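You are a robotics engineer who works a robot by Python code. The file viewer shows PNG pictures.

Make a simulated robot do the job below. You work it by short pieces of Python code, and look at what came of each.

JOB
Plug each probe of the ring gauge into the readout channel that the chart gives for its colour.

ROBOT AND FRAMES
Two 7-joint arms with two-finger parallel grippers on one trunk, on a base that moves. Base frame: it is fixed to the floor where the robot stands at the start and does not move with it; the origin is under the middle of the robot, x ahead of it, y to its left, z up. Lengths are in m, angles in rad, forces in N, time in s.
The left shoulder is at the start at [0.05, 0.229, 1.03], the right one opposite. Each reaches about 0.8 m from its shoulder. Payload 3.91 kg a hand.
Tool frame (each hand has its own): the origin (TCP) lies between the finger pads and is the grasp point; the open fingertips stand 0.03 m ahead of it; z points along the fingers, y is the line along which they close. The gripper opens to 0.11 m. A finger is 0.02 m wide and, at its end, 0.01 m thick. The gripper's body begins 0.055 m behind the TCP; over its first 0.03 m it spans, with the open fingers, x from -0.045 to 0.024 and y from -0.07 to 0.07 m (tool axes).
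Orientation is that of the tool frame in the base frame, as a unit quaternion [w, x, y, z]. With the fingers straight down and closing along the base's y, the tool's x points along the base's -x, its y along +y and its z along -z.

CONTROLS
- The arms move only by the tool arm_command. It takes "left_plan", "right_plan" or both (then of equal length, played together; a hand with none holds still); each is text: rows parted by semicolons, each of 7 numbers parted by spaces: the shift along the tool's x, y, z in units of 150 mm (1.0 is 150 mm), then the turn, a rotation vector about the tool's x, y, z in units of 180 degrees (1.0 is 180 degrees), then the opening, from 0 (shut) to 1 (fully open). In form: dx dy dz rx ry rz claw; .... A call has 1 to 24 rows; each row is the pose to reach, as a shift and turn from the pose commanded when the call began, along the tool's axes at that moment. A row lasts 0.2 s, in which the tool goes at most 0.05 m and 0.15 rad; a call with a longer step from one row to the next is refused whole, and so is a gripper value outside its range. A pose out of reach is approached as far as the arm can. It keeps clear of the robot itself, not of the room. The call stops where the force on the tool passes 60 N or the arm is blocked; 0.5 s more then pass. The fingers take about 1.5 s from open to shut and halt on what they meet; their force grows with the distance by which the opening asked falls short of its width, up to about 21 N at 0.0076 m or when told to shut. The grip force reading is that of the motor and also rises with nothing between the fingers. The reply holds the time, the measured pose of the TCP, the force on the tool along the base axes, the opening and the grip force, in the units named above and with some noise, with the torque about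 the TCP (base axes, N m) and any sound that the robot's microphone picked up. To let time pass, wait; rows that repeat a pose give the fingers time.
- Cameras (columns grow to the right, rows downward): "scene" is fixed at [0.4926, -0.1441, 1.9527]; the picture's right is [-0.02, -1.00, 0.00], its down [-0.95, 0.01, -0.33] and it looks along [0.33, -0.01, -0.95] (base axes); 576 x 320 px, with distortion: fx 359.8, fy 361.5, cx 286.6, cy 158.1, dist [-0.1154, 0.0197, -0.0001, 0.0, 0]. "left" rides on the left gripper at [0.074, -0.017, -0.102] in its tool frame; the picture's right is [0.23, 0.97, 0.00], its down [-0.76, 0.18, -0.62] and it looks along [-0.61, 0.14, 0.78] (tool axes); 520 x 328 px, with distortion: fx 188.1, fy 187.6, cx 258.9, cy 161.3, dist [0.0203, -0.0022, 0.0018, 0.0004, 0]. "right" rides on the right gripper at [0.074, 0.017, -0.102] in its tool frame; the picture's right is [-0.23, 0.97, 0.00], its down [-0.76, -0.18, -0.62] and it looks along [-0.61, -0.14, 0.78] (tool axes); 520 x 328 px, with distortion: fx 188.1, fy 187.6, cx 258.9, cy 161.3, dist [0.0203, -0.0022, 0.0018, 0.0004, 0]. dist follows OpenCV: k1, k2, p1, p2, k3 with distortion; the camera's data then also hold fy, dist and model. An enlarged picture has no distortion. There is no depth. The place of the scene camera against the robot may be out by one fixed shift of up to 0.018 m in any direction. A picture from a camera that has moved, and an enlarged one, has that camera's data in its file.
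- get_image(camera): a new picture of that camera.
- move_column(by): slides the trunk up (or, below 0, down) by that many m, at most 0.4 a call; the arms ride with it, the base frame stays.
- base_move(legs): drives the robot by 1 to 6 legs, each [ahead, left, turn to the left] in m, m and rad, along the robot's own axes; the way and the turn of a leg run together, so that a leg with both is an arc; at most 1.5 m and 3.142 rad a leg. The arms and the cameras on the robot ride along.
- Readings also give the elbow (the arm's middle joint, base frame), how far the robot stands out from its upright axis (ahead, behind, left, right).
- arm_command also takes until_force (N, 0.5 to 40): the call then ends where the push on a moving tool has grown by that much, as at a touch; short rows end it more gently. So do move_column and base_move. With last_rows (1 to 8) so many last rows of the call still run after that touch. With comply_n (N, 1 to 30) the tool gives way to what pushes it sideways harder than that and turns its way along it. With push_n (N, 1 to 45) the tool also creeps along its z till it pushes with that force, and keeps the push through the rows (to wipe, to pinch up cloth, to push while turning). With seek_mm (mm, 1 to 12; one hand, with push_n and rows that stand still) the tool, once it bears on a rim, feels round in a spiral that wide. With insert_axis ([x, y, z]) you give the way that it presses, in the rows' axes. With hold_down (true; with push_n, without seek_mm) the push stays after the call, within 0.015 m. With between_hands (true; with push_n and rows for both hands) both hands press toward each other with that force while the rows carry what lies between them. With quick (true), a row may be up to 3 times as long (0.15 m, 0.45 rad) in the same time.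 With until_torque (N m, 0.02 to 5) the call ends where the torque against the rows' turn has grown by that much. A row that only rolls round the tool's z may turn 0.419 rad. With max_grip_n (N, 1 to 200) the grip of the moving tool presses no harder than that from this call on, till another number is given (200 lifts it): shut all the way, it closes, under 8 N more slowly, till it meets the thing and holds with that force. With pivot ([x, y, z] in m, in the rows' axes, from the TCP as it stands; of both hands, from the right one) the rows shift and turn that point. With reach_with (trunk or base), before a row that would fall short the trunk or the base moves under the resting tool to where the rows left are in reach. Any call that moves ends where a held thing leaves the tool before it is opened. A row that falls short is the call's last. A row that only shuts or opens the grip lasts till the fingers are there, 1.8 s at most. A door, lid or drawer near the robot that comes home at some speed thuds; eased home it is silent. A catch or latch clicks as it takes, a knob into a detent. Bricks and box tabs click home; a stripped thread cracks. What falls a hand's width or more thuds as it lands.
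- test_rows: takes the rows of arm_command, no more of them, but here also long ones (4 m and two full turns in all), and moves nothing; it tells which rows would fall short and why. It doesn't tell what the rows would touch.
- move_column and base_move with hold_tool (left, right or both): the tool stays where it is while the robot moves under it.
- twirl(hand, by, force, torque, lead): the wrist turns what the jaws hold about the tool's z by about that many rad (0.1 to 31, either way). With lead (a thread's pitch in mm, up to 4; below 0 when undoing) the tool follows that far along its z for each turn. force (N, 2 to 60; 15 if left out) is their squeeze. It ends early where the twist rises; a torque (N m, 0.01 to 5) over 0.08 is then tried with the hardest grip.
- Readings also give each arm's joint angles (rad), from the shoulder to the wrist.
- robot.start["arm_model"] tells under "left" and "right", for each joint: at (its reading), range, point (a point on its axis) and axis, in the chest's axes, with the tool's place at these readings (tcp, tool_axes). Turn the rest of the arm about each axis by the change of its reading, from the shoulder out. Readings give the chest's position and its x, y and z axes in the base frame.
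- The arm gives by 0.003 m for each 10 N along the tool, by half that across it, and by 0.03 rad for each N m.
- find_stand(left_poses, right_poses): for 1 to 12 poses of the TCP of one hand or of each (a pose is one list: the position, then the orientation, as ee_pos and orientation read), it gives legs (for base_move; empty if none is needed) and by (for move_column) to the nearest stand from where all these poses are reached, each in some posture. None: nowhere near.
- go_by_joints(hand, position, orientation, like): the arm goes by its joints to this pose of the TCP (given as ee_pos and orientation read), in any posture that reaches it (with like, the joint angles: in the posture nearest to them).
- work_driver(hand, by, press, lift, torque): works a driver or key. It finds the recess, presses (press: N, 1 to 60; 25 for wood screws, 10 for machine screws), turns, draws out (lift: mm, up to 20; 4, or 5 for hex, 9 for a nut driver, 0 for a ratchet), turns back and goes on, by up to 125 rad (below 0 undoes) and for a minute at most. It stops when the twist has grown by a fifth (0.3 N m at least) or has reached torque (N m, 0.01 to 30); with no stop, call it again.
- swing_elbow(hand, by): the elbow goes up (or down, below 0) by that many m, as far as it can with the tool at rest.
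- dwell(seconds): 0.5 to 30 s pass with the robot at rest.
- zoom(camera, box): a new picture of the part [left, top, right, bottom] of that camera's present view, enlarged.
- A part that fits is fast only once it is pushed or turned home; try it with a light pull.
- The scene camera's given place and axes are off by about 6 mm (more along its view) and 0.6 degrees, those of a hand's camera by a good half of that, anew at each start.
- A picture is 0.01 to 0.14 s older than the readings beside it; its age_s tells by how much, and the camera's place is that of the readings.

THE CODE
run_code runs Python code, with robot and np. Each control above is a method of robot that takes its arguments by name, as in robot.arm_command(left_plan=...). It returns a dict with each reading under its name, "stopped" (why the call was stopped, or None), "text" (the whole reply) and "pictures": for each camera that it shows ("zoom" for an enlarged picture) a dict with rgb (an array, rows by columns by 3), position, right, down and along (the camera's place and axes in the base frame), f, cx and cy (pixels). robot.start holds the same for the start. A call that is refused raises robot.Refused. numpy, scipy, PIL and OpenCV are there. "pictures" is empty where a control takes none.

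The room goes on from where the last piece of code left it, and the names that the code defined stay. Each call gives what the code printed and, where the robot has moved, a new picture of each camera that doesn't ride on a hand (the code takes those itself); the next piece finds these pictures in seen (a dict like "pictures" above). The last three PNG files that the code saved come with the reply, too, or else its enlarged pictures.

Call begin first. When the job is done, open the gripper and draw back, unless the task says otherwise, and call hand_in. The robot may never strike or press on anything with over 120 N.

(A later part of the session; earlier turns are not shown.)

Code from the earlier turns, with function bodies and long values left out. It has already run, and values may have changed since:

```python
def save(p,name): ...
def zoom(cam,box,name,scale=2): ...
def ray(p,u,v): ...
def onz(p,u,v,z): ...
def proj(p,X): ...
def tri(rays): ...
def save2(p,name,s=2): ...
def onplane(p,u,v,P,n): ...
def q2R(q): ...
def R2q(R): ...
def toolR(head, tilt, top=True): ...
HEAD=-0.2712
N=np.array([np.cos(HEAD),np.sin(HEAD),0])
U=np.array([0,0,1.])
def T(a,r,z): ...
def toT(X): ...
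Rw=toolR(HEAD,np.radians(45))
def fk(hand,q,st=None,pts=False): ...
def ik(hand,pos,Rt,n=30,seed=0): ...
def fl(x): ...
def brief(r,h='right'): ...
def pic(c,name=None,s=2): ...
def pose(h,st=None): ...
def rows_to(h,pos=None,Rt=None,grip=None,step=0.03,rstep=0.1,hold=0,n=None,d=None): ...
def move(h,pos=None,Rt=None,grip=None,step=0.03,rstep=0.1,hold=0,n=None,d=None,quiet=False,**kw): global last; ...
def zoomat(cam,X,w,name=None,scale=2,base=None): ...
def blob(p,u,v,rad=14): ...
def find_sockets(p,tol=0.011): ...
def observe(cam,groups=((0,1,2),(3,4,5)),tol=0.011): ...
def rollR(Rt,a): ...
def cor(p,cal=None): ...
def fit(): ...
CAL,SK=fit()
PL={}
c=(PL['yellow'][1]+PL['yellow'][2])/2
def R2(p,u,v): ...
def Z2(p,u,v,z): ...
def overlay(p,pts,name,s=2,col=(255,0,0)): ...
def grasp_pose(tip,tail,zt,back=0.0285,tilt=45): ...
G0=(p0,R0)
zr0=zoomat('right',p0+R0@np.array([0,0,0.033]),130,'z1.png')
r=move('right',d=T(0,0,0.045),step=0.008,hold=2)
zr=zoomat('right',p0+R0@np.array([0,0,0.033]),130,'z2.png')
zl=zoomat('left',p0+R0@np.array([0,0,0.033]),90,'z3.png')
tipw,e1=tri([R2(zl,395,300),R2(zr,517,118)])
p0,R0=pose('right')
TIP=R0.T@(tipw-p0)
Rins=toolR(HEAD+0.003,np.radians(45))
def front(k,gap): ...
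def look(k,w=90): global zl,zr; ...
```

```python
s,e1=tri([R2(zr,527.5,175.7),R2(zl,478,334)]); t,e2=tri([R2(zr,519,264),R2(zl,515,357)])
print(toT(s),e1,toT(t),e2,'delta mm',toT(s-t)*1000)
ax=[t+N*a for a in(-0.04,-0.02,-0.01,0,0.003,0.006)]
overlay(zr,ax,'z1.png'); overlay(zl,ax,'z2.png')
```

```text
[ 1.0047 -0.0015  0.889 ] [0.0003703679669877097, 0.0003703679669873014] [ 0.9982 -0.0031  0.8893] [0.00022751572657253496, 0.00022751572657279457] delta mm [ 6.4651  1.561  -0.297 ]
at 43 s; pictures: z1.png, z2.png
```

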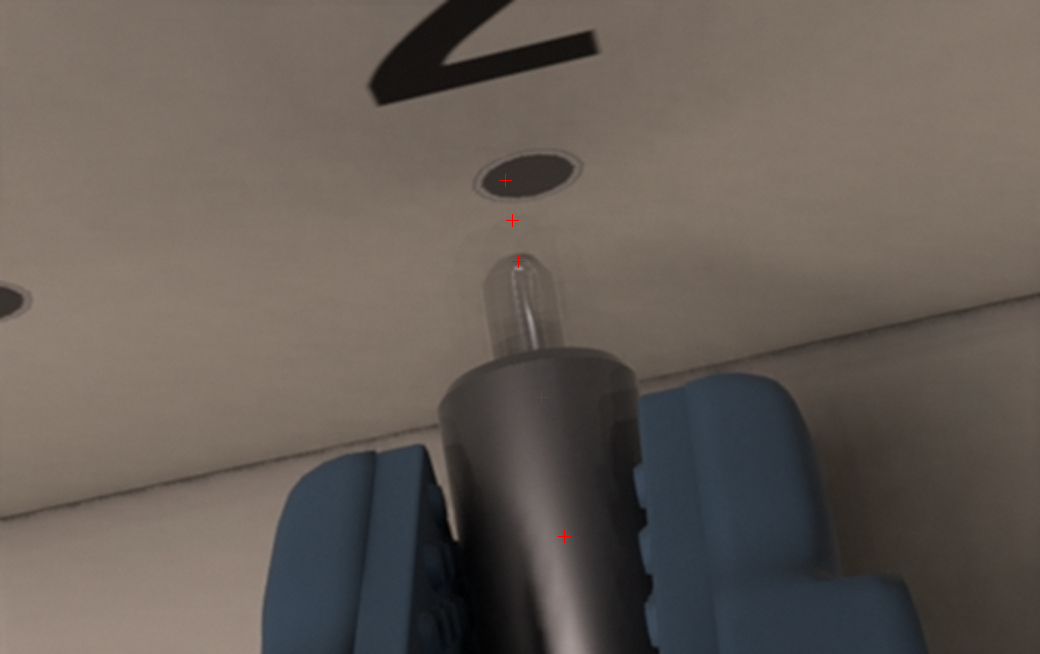

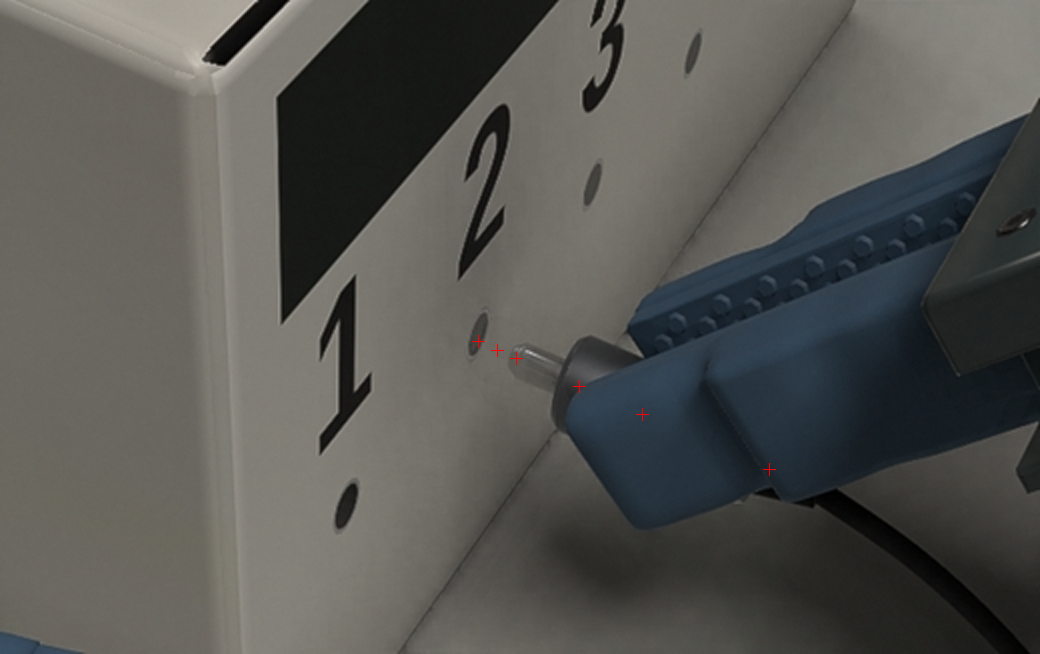

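```python
move('right',d=T(0.0045,0.0015,-0.0003),step=0.002,hold=2); look(1)
```

```text
right T [0.9618 0.0001 0.9125] F [0.3802 0.6208 0.3   ] gap 0.0131 grip 20.9 q [1.663, 0.367, -1.665, 1.272, -2.145, 1.084, 1.079] stopped None
sockets R {2: array([534.846 , 173.8109])} L {1: array([345.8556, 505.7444]), 3: array([591.9565, 184.6957]), 4: array([692.6389,  53.1667])}
at 44 s; pictures: scene, z1.png, z2.png
```

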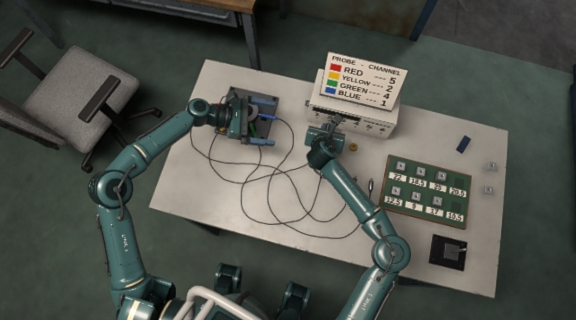

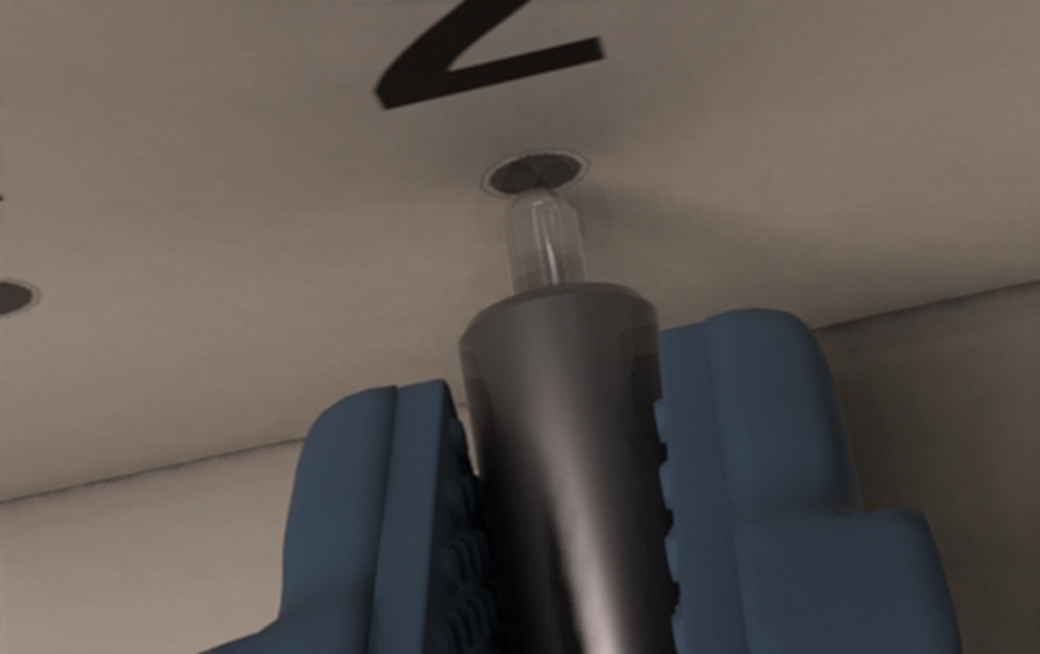

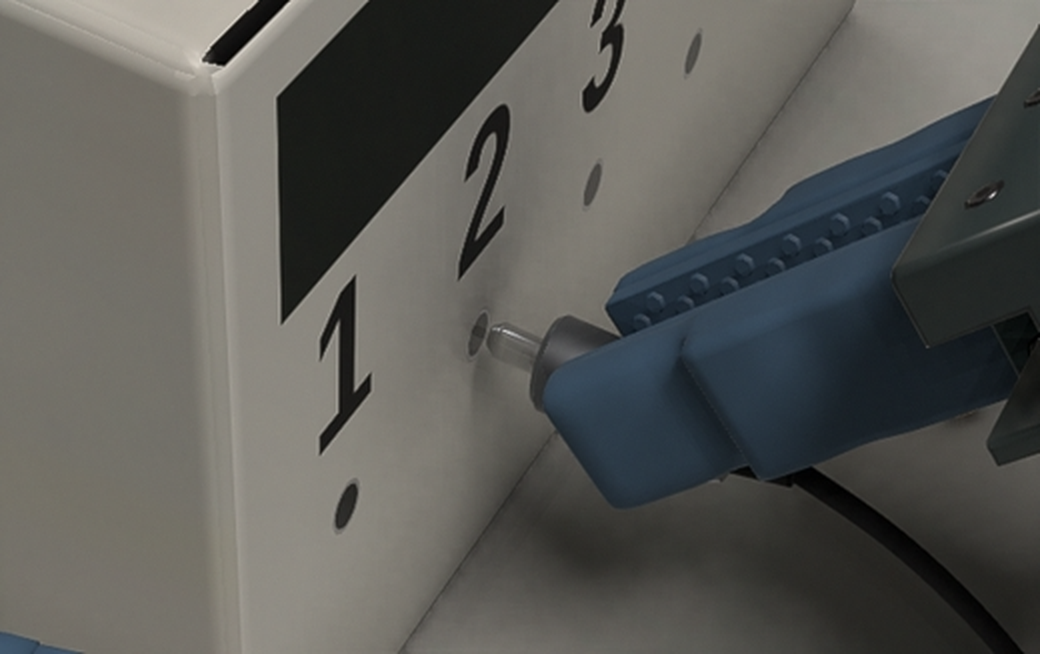

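```python
def sounds(r):
    for ln in r['text'].split('\n'):
        if any(w in ln.lower() for w in('sound','click','heard','thud','snap','microph')): print('   >>',ln)
move('right',d=T(0.001,-0.0001,-0.0005),hold=2)
for i in range(6):
    r=move('right',d=T(0.002,0,0),step=0.001,hold=3); sounds(r)
    if toT(r['right_contact_force'])[0]<-9: break
look(1)
```

```text
right T [0.962  0.0023 0.9118] F [-0.2731 -0.2355  0.2   ] gap 0.0131 grip 21.1 q [1.662, 0.367, -1.665, 1.267, -2.143, 1.08, 1.073] stopped None
right T [ 0.9637 -0.0001  0.9115] F [-1.252   2.2164 -0.6   ] gap 0.0131 grip 21.1 q [1.66, 0.356, -1.665, 1.253, -2.142, 1.082, 1.07] stopped None
right T [0.9656 0.0009 0.911 ] F [-3.6982  2.3776 -0.8   ] gap 0.0131 grip 20.3 q [1.66, 0.353, -1.663, 1.243, -2.138, 1.08, 1.063] stopped None
right T [0.966  0.0006 0.9112] F [-6.3588  1.7681 -0.1   ] gap 0.0131 grip 20.5 q [1.66, 0.349, -1.663, 1.236, -2.135, 1.079, 1.058] stopped None
right T [0.9679 0.0008 0.9124] F [-7.5097  1.3615 -0.6   ] gap 0.0131 grip 21.1 q [1.658, 0.346, -1.662, 1.225, -2.129, 1.077, 1.049] stopped None
right T [ 0.9683 -0.0001  0.911 ] F [-9.8272  2.7325 -1.1   ] gap 0.0131 grip 21.1 q [1.658, 0.342, -1.662, 1.216, -2.124, 1.077, 1.044] stopped None
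sockets R {} L {1: array([347.0202, 510.1185]), 3: array([593.4438, 189.1966]), 4: array([694.0942,  57.6014])}
at 51 s; pictures: scene, z1.png, z2.png
```

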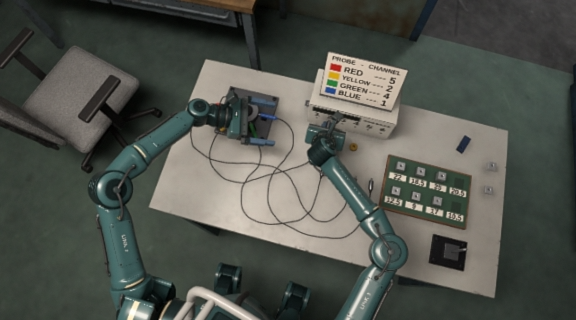

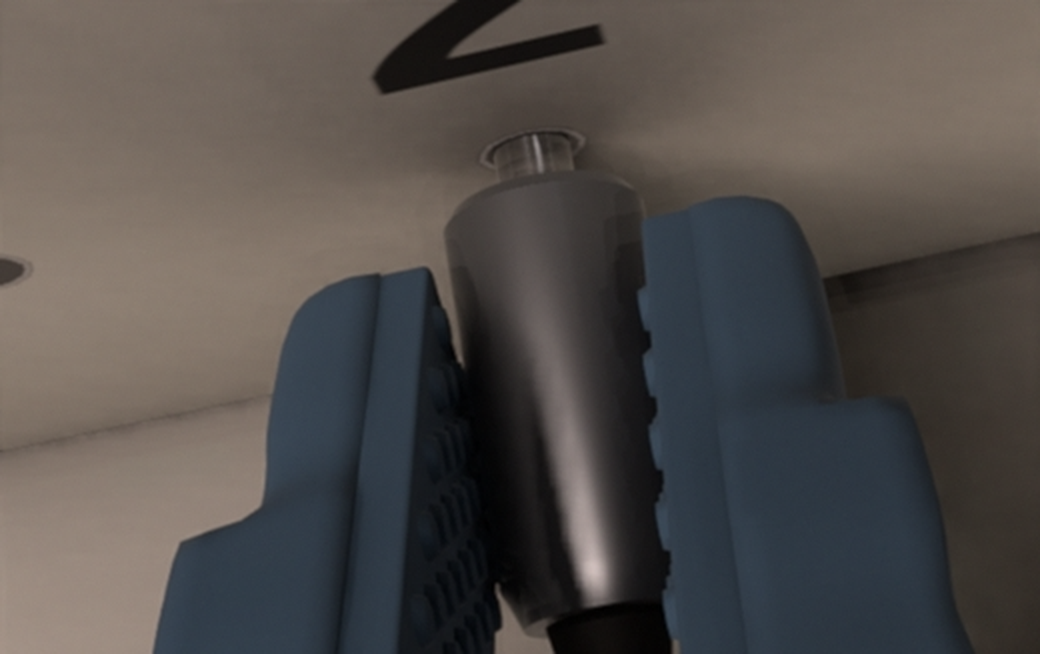

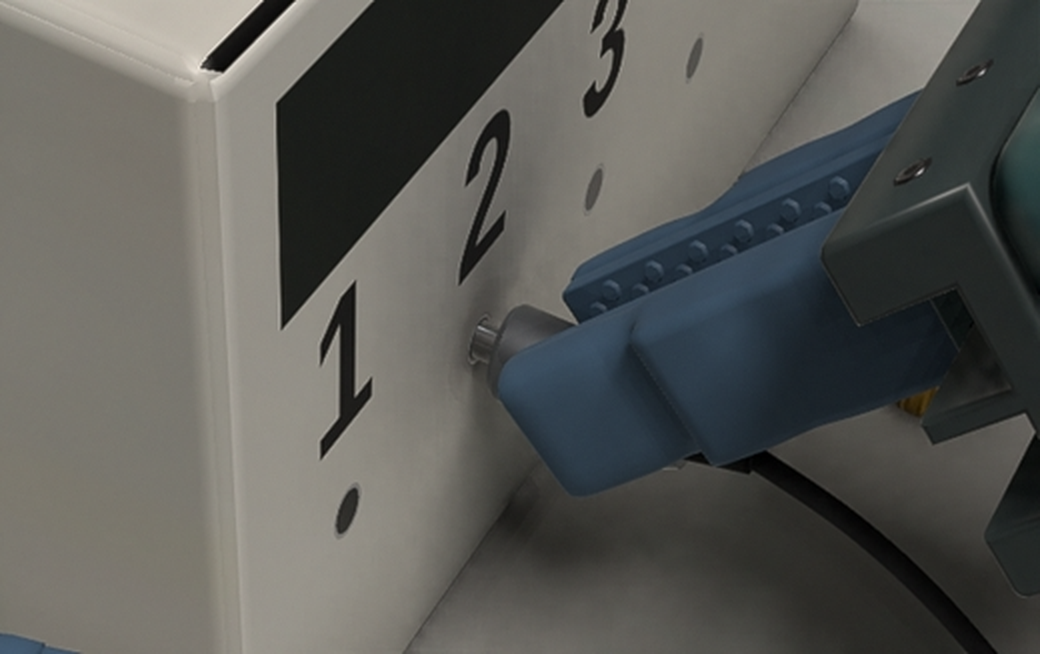

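```python
r=move('right',d=T(0.001,0.0006,-0.0002),hold=3); sounds(r)
for i in range(6):
    r=move('right',d=T(0.0015,0,0),step=0.001,hold=3); sounds(r)
    if toT(r['right_contact_force'])[0]<-17: break
look(1)
```

```text
right T [ 0.9703 -0.0001  0.9116] F [-12.4666   1.0791   1.5   ] gap 0.0131 grip 20.8 q [1.656, 0.34, -1.66, 1.211, -2.124, 1.073, 1.04] stopped None
right T [0.9718 0.0016 0.9117] F [-8.9817  1.667  -1.1   ] gap 0.0131 grip 20.6 q [1.655, 0.337, -1.658, 1.199, -2.119, 1.066, 1.028] stopped None
   >> heard: snap
right T [ 0.9731 -0.0002  0.9112] F [-9.0781  1.6938 -0.9   ] gap 0.0131 grip 20.7 q [1.655, 0.333, -1.658, 1.19, -2.119, 1.065, 1.025] stopped None
right T [ 0.9732 -0.0002  0.9112] F [-11.0534   1.3089   0.3   ] gap 0.0131 grip 20.8 q [1.655, 0.332, -1.658, 1.189, -2.117, 1.066, 1.023] stopped None
right T [ 0.9733 -0.0002  0.9114] F [-16.6841   3.0821   0.1   ] gap 0.0131 grip 20.8 q [1.655, 0.328, -1.656, 1.18, -2.11, 1.068, 1.016] stopped None
right T [ 0.9734 -0.0003  0.9114] F [-20.6719   3.672   -0.7   ] gap 0.0131 grip 21.0 q [1.655, 0.326, -1.656, 1.176, -2.108, 1.068, 1.012] stopped None
sockets R {} L {1: array([347.3556, 508.9778]), 3: array([593.9667, 187.9889]), 4: array([694.8944,  56.3592])}
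at 57 s; pictures: scene, z1.png, z2.png
```

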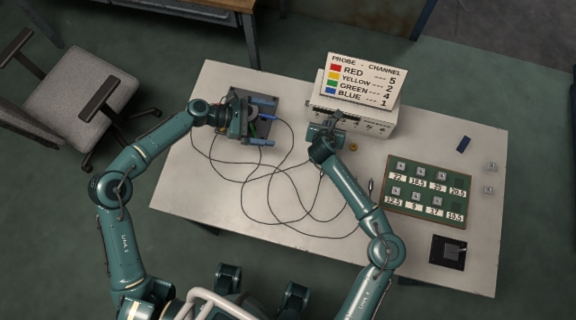

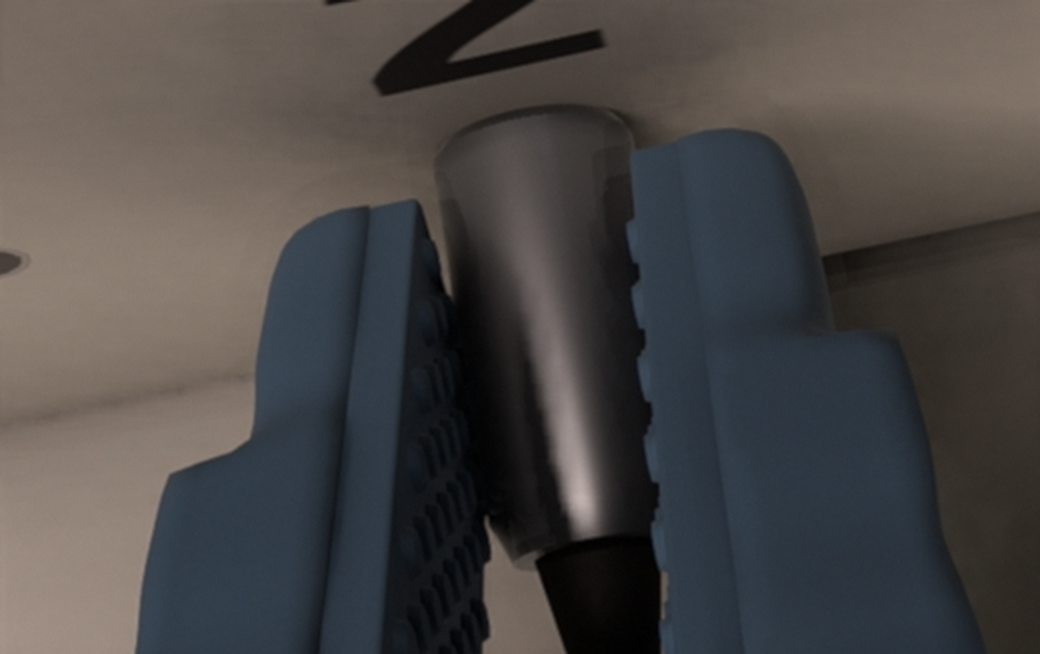

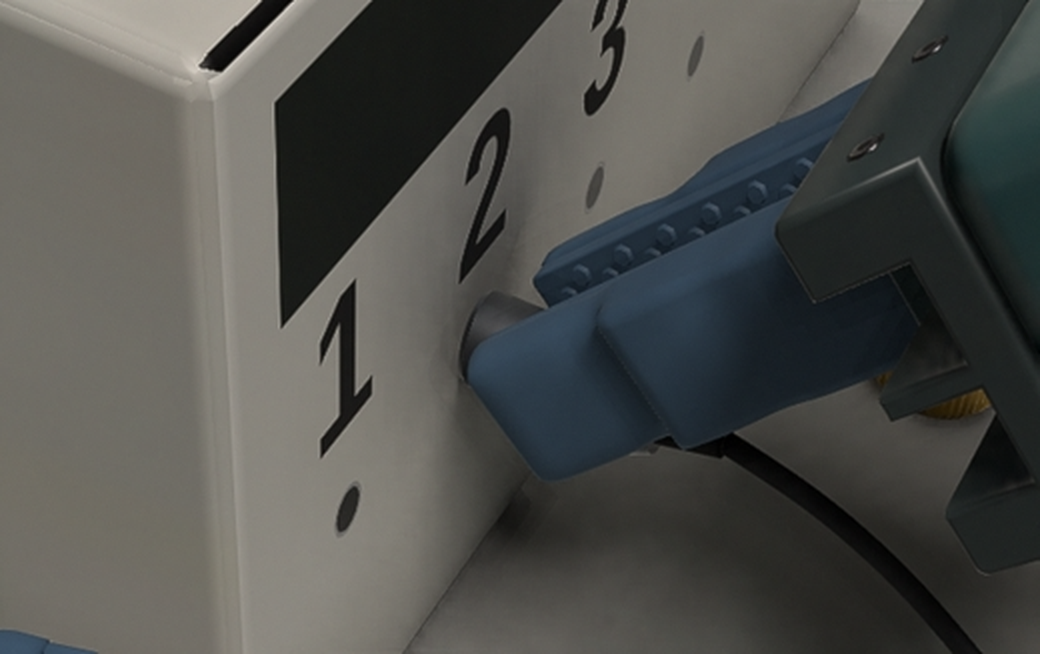

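```python
def Fn(r): return toT(r['right_contact_force'])[0]
def relax_release():
    r=move('right',d=T(-0.003,0,0),step=0.001,hold=3)
    for i in range(10):
        if Fn(r)>1.2: break
        r=move('right',d=T(-0.001 if Fn(r)<-2 else -0.0007,0,0),hold=3); sounds(r)
    r=move('right',d=T(0.0015,0,0),hold=3)
    r=move('right',grip=0.25,hold=3); sounds(r)
    p0,R0=pose('right')
    r=move('right',d=-R0[:,2]*0.02+U*0.005,step=0.005); sounds(r)
    r=move('right',d=-R0[:,2]*0.04+U*0.02,step=0.02,hold=1); sounds(r)
relax_release(); look(1)
```

```text
right T [ 0.9733 -0.0002  0.9113] F [-14.3075   3.0441  -0.7   ] gap 0.0131 grip 20.7 q [1.655, 0.33, -1.656, 1.183, -2.115, 1.068, 1.019] stopped None
right T [ 0.9732 -0.0002  0.9112] F [-10.7963   1.8602  -1.4   ] gap 0.0131 grip 20.7 q [1.655, 0.332, -1.656, 1.187, -2.117, 1.066, 1.021] stopped None
right T [ 0.9732 -0.0002  0.9111] F [-8.1945  3.005   0.2   ] gap 0.0131 grip 21.3 q [1.655, 0.332, -1.658, 1.19, -2.122, 1.066, 1.026] stopped None
right T [ 0.9732 -0.0002  0.911 ] F [-5.2402  0.9381 -0.5   ] gap 0.0131 grip 20.9 q [1.655, 0.335, -1.658, 1.194, -2.124, 1.065, 1.03] stopped None
right T [ 0.9731 -0.0002  0.9109] F [-2.9543  2.067  -0.4   ] gap 0.0131 grip 20.8 q [1.653, 0.335, -1.658, 1.197, -2.129, 1.065, 1.035] stopped None
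right T [ 0.9731 -0.0002  0.9109] F [-3.436   2.2009 -0.5   ] gap 0.0131 grip 20.6 q [1.653, 0.335, -1.658, 1.197, -2.129, 1.065, 1.035] stopped None
right T [ 0.9731 -0.0002  0.9108] F [-0.6208  0.3802 -0.4   ] gap 0.0131 grip 21.2 q [1.653, 0.339, -1.658, 1.203, -2.133, 1.065, 1.038] stopped None
right T [ 0.973  -0.0002  0.9107] F [ 3.1206 -0.3487 -1.3   ] gap 0.0131 grip 20.7 q [1.653, 0.34, -1.658, 1.206, -2.136, 1.061, 1.04] stopped None
right T [ 0.973  -0.0002  0.9108] F [-0.289   0.0804  0.3   ] gap 0.0131 grip 20.5 q [1.653, 0.339, -1.658, 1.203, -2.135, 1.063, 1.038] stopped None
right T [ 0.973  -0.0001  0.9108] F [0.0268 0.0963 0.1   ] gap 0.027 grip 0.1 q [1.653, 0.339, -1.658, 1.203, -2.135, 1.063, 1.038] stopped None
right T [0.9584 0.0007 0.9307] F [0.0804 0.289  0.7   ] gap 0.027 grip 0.2 q [1.686, 0.374, -1.644, 1.283, -2.124, 1.114, 1.061] stopped None
right T [0.9295 0.0018 0.9777] F [ 0.3318 -0.2998  0.6   ] gap 0.027 grip 0.0 q [1.77, 0.426, -1.602, 1.41, -2.077, 1.225, 1.079] stopped None
sockets R {1: array([145.7795, 307.3473]), 3: array([935.4592, 126.6295])} L {1: array([349.4711, 511.6329]), 3: array([595.9206, 190.1449]), 4: array([696.3158,  58.7105])}
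at 70 s; pictures: scene, z1.png, z2.png
```

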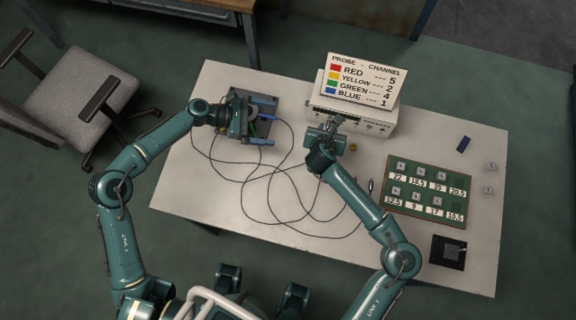

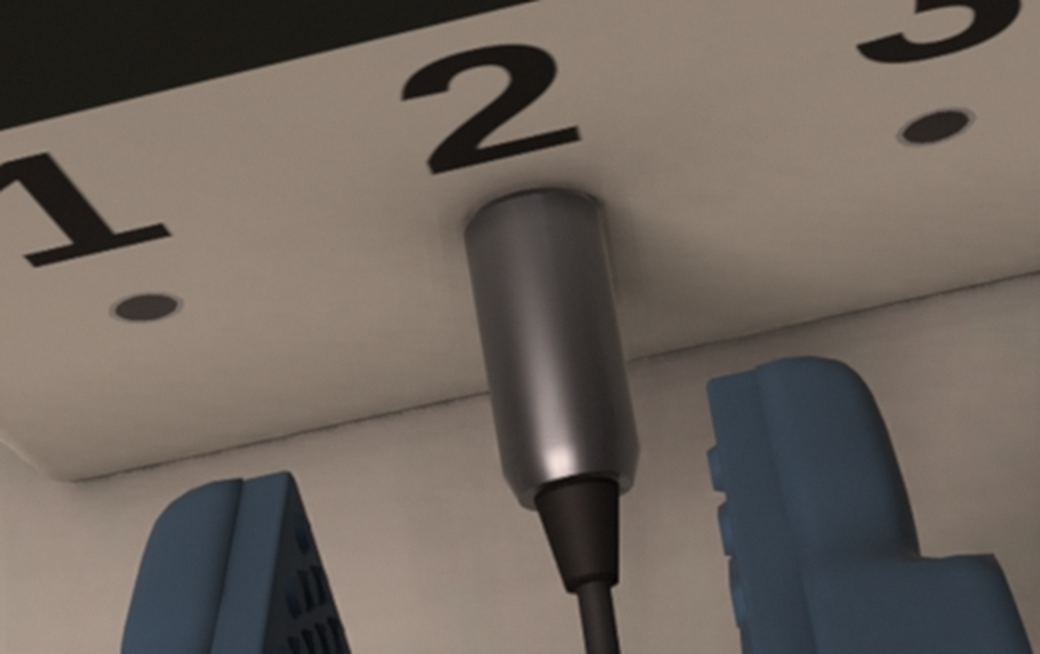

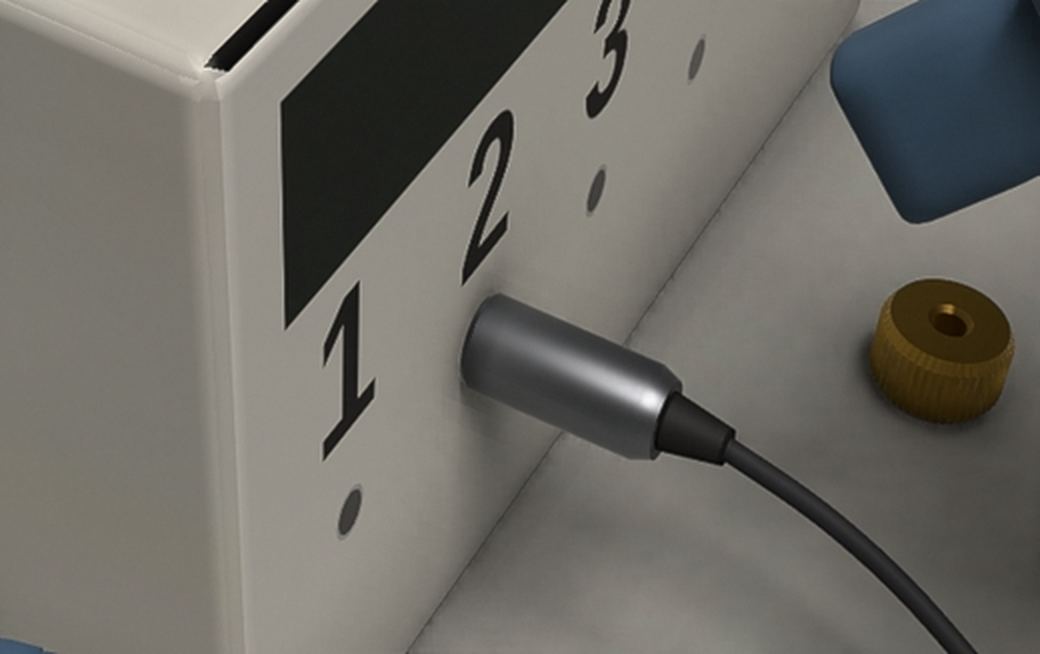

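```python
def hover(nm):
    global zl,zr,c
    c=(PL[nm][1]+PL[nm][2])/2; c[2]=0.847
    move('right',c+T(-0.03,0,0.095),Rw,grip=0.35,hold=2)
    zr=zoomat('right',c,110,'z1.png'); zl=zoomat('left',c,90,'z2.png')
hover('green')
zs=zoom('scene',[180,95,400,245],'z3.png')
```

```text
right T [0.819  0.0153 0.9448] F [-0.305   0.3962 -0.5   ] gap 0.0382 grip 0.2 q [1.787, 0.637, -1.658, 1.944, -2.164, 1.363, 1.391] stopped None
at 71 s; pictures: scene, z1.png, z2.png, z3.png
```

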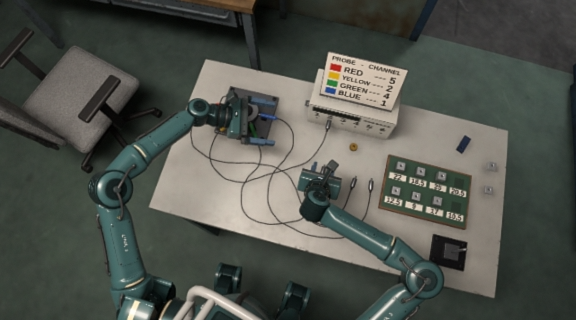

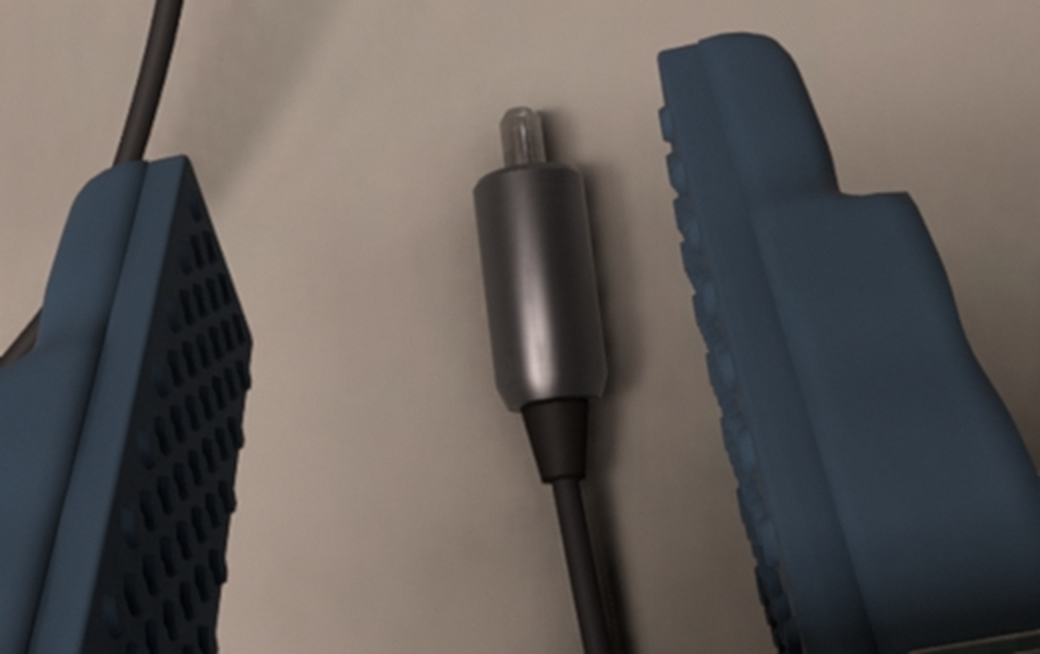

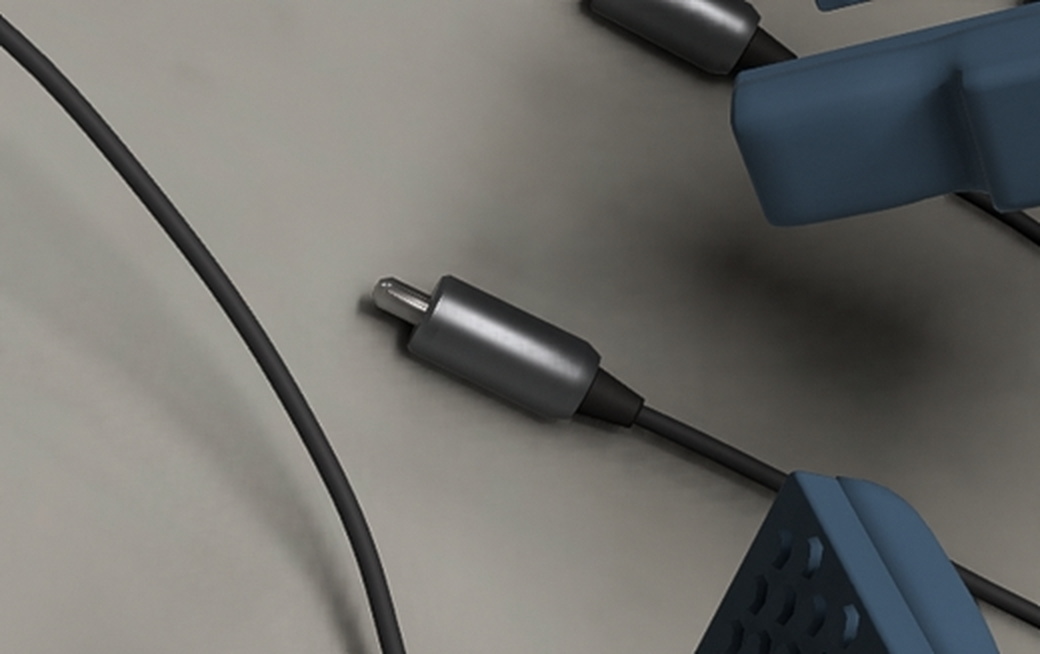

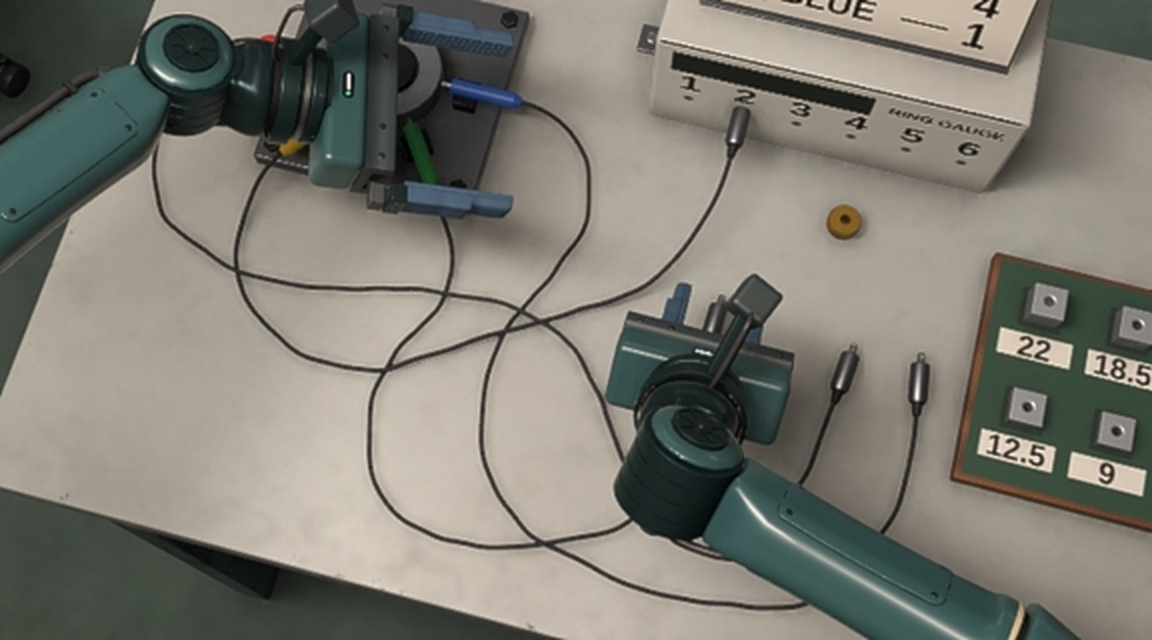

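```python
def measure(rt,rl,lt=None,ll=None):
    tip=Z2(zr,*rt,0.8465); tail=Z2(zr,*rl,0.8465)
    print('right only',toT(tip),toT(tail),np.linalg.norm(tip-tail))
    if lt:
        a,e1=tri([R2(zr,*rt),R2(zl,*lt)]); b,e2=tri([R2(zr,*rl),R2(zl,*ll)])
        print('tri',toT(a),e1[0],toT(b),e2[0])
    return tip,tail
def approach(tip,tail):
    gp,gR=grasp_pose(tip.copy(),tail.copy(),0.84,back=0.0285)
    move('right',gp+U*0.025,gR,grip=0.28,step=0.02,hold=2)
    move('right',gp+U*0.008,gR,step=0.006,hold=2)
    r=move('right',d=T(0,0,-0.012),step=0.0015,until_force=3)
    return r
def grab():
    global zr0,zr,zl,G0
    r=move('right',grip=0.16,hold=2)
    r=move('right',grip=0.0,hold=3)
    p0,R0=pose('right'); G0=(p0,R0)
    zr0=zoomat('right',p0+R0@np.array([0,0,0.033]),130,'z1.png')
    r=move('right',d=T(0,0,0.05),step=0.008,hold=2); sounds(r)
    p0,R0=pose('right')
    zr=zoomat('right',p0+R0@np.array([0,0,0.033]),130,'z2.png'); zl=zoomat('left',p0+R0@np.array([0,0,0.033]),90,'z3.png')
tip,tail=measure((519,108),(564,479),(376,287),(638,413))
r=approach(tip,tail)
if abs(r['right_ee_pos'][2]-0.8685)<0.002: grab()
else: zr=zoomat('right',c,130,'z1.png'); zl=zoomat('left',c,90,'z2.png')
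```

```text
right only [0.8721 0.0187 0.8465] [0.824  0.0162 0.8465] 0.048212734088569506
tri [0.8731 0.0187 0.8447] 0.00037839262776878516 [0.8244 0.0161 0.8451] 0.00024932265443728947
right T [0.8289 0.0175 0.8911] F [ 0.1607  0.5781 -0.6   ] gap 0.031 grip 0.0 q [1.682, 0.609, -1.709, 1.909, -2.293, 1.337, 1.478] stopped None
right T [0.829  0.0152 0.8761] F [-0.0747  0.8511 -0.3   ] gap 0.031 grip 0.1 q [1.651, 0.602, -1.723, 1.904, -2.328, 1.325, 1.496] stopped None
right T [0.8307 0.0157 0.8683] F [ 1.1294 -0.4178  1.5   ] gap 0.031 grip 0.0 q [1.634, 0.599, -1.744, 1.899, -2.358, 1.309, 1.515] stopped stopped in row 9 (right hand): the force on the tool changed by as much as was asked; the commanded pose now lies on the row's line, as far along as the tool got
right T [0.8307 0.0157 0.8683] F [ 0.5673 -0.5729  0.7   ] gap 0.0183 grip 0.0 q [1.634, 0.599, -1.744, 1.899, -2.358, 1.309, 1.515] stopped None
right T [0.8307 0.0157 0.8684] F [ 0.4281 -0.3266 -0.3   ] gap 0.0123 grip 21.2 q [1.634, 0.599, -1.742, 1.901, -2.358, 1.309, 1.515] stopped None
right T [0.8304 0.0157 0.917 ] F [ 1.0119  0.6528 -0.6   ] gap 0.0123 grip 21.1 q [1.71, 0.607, -1.674, 1.906, -2.248, 1.367, 1.447] stopped None
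at 80 s; pictures: scene, z1.png, z2.png, z3.png
```

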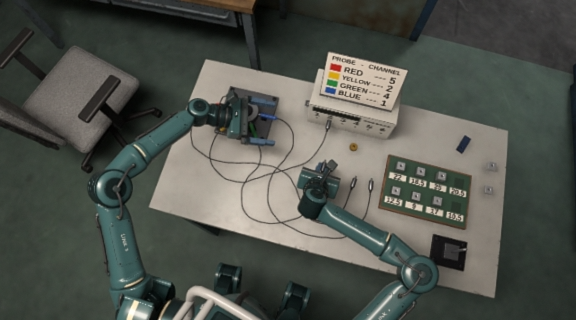

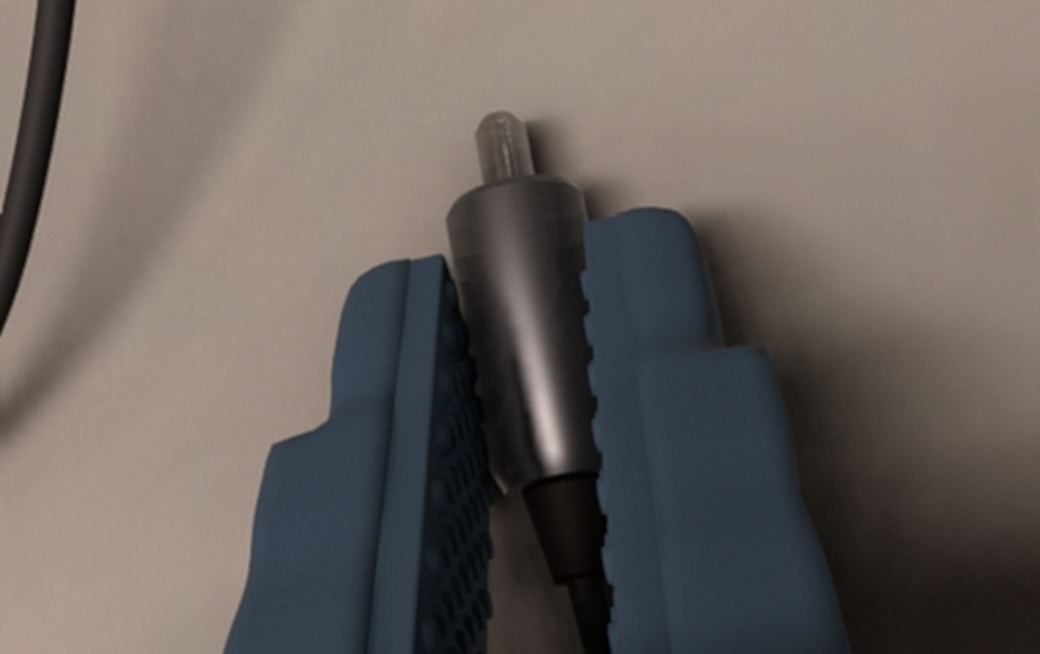

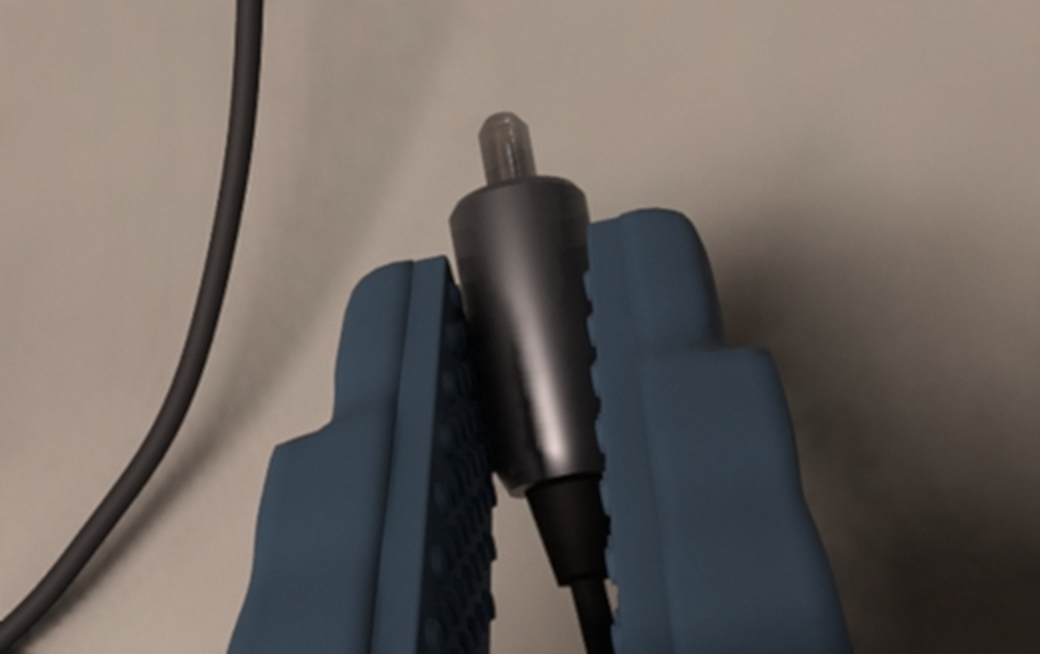

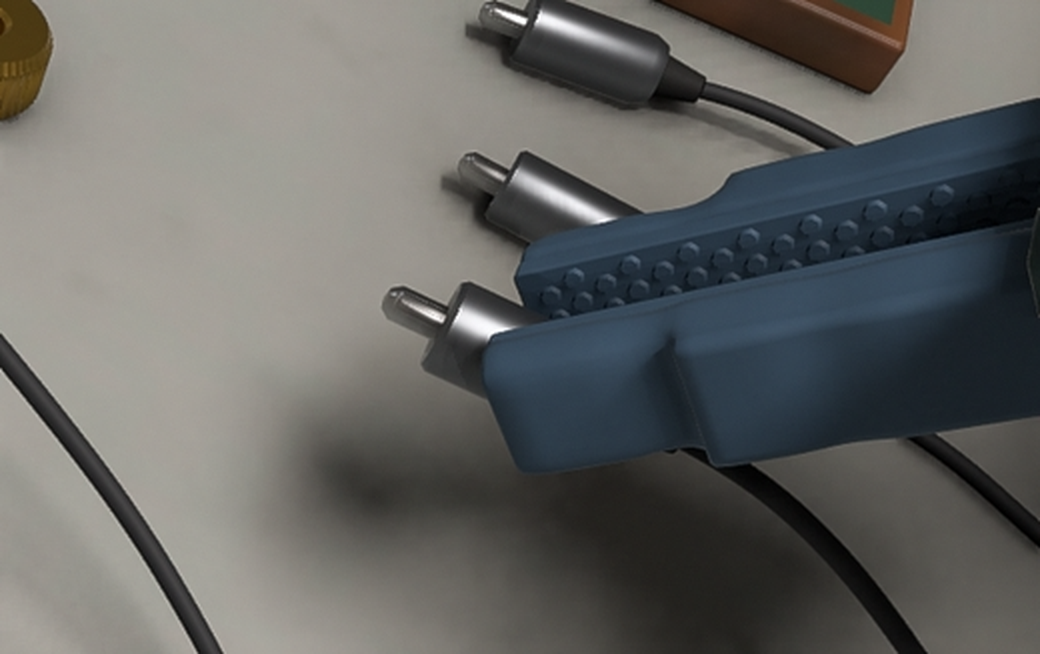

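```python
def settip(rt,lt):
    global TIP
    tipw,e1=tri([R2(zl,*lt),R2(zr,*rt)]); p0,R0=pose('right'); TIP=R0.T@(tipw-p0); print('tip tool',TIP,e1[0])
settip((502,113),(386,298))
r=move('right',front(3,0.04)+U*0.005,Rins,step=0.012,hold=1); sounds(r)
r=move('right',front(3,0.005),Rins,step=0.006,hold=2); sounds(r)
look(3)
```

```text
tip tool [ 0.0138 -0.0008  0.0485] 0.0007209939095369346
right T [0.9208 0.0836 0.9204] F [-0.305   0.3962  0.2   ] gap 0.0123 grip 21.3 q [1.67, 0.663, -1.658, 1.569, -2.162, 1.093, 1.073] stopped None
right T [0.9561 0.0819 0.912 ] F [-0.0696  0.1231 -0.9   ] gap 0.0123 grip 21.2 q [1.639, 0.579, -1.649, 1.386, -2.14, 1.03, 0.988] stopped None
sockets R {4: array([551.0474, 156.5614])} L {3: array([368.6157, 469.8884]), 4: array([469.4067, 338.74  ]), 5: array([559.    , 220.3333]), 6: array([637.9468, 118.2872])}
at 84 s; pictures: scene, z1.png, z2.png
```

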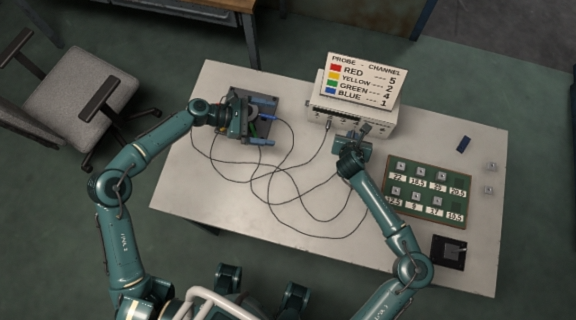

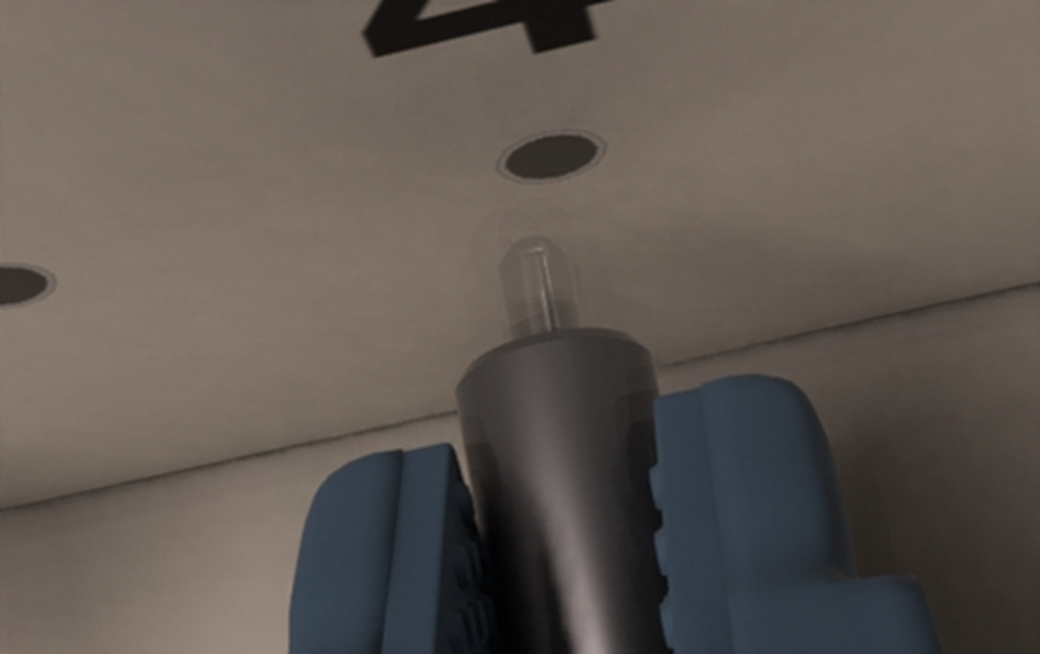

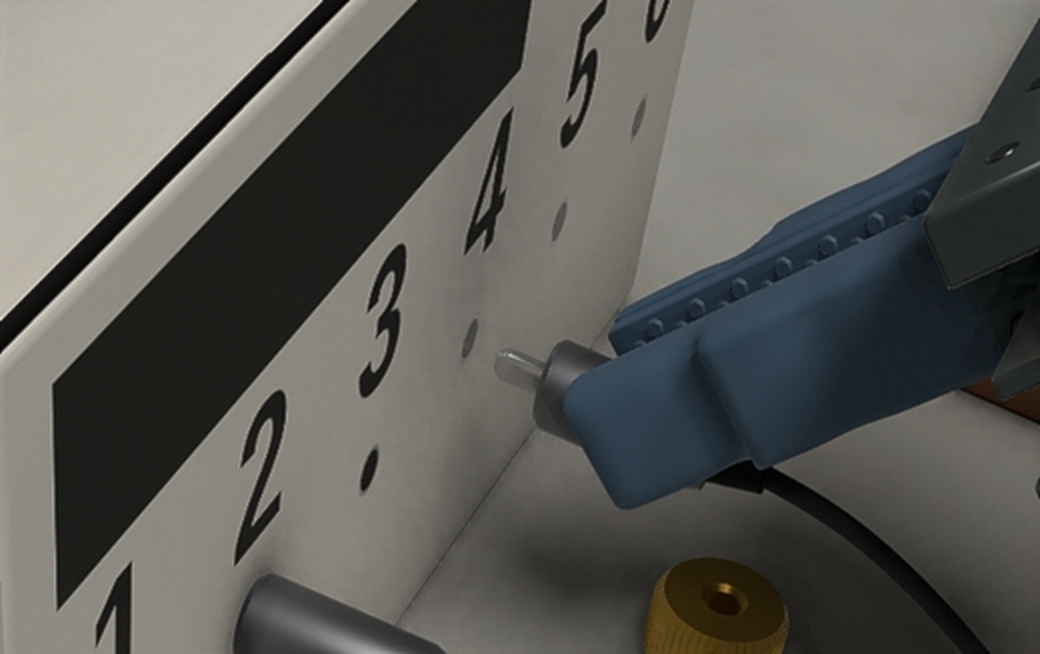

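```python
def offset(sr,sl,tr,tl):
    s,e1=tri([R2(zr,*sr),R2(zl,*sl)]); t,e2=tri([R2(zr,*tr),R2(zl,*tl)])
    d=toT(s-t); print(toT(s),e1[0],toT(t),e2[0],'delta mm',d*1000); return d
d=offset((551,156.5),(469.4,338.7),(535,247),(500,361))
move('right',d=T(d[0]-0.002,d[1],d[2]-0.0003),step=0.002,hold=3); look(3)
```

```text
[1.0075 0.0834 0.8868] 0.0005839348347091047 [1.0011 0.0812 0.8868] 0.0005337059578110349 delta mm [ 6.4461  2.2009 -0.0102]
right T [0.9598 0.0846 0.9114] F [ 0.8939 -0.1448 -0.2   ] gap 0.0123 grip 21.2 q [1.637, 0.572, -1.648, 1.361, -2.133, 1.021, 0.97] stopped None
sockets R {4: array([549.1093, 151.3011])} L {3: array([368.0574, 468.9262]), 5: array([557.6628, 221.2442]), 6: array([637.2727, 116.8182])}
at 85 s; pictures: scene, z1.png, z2.png
```

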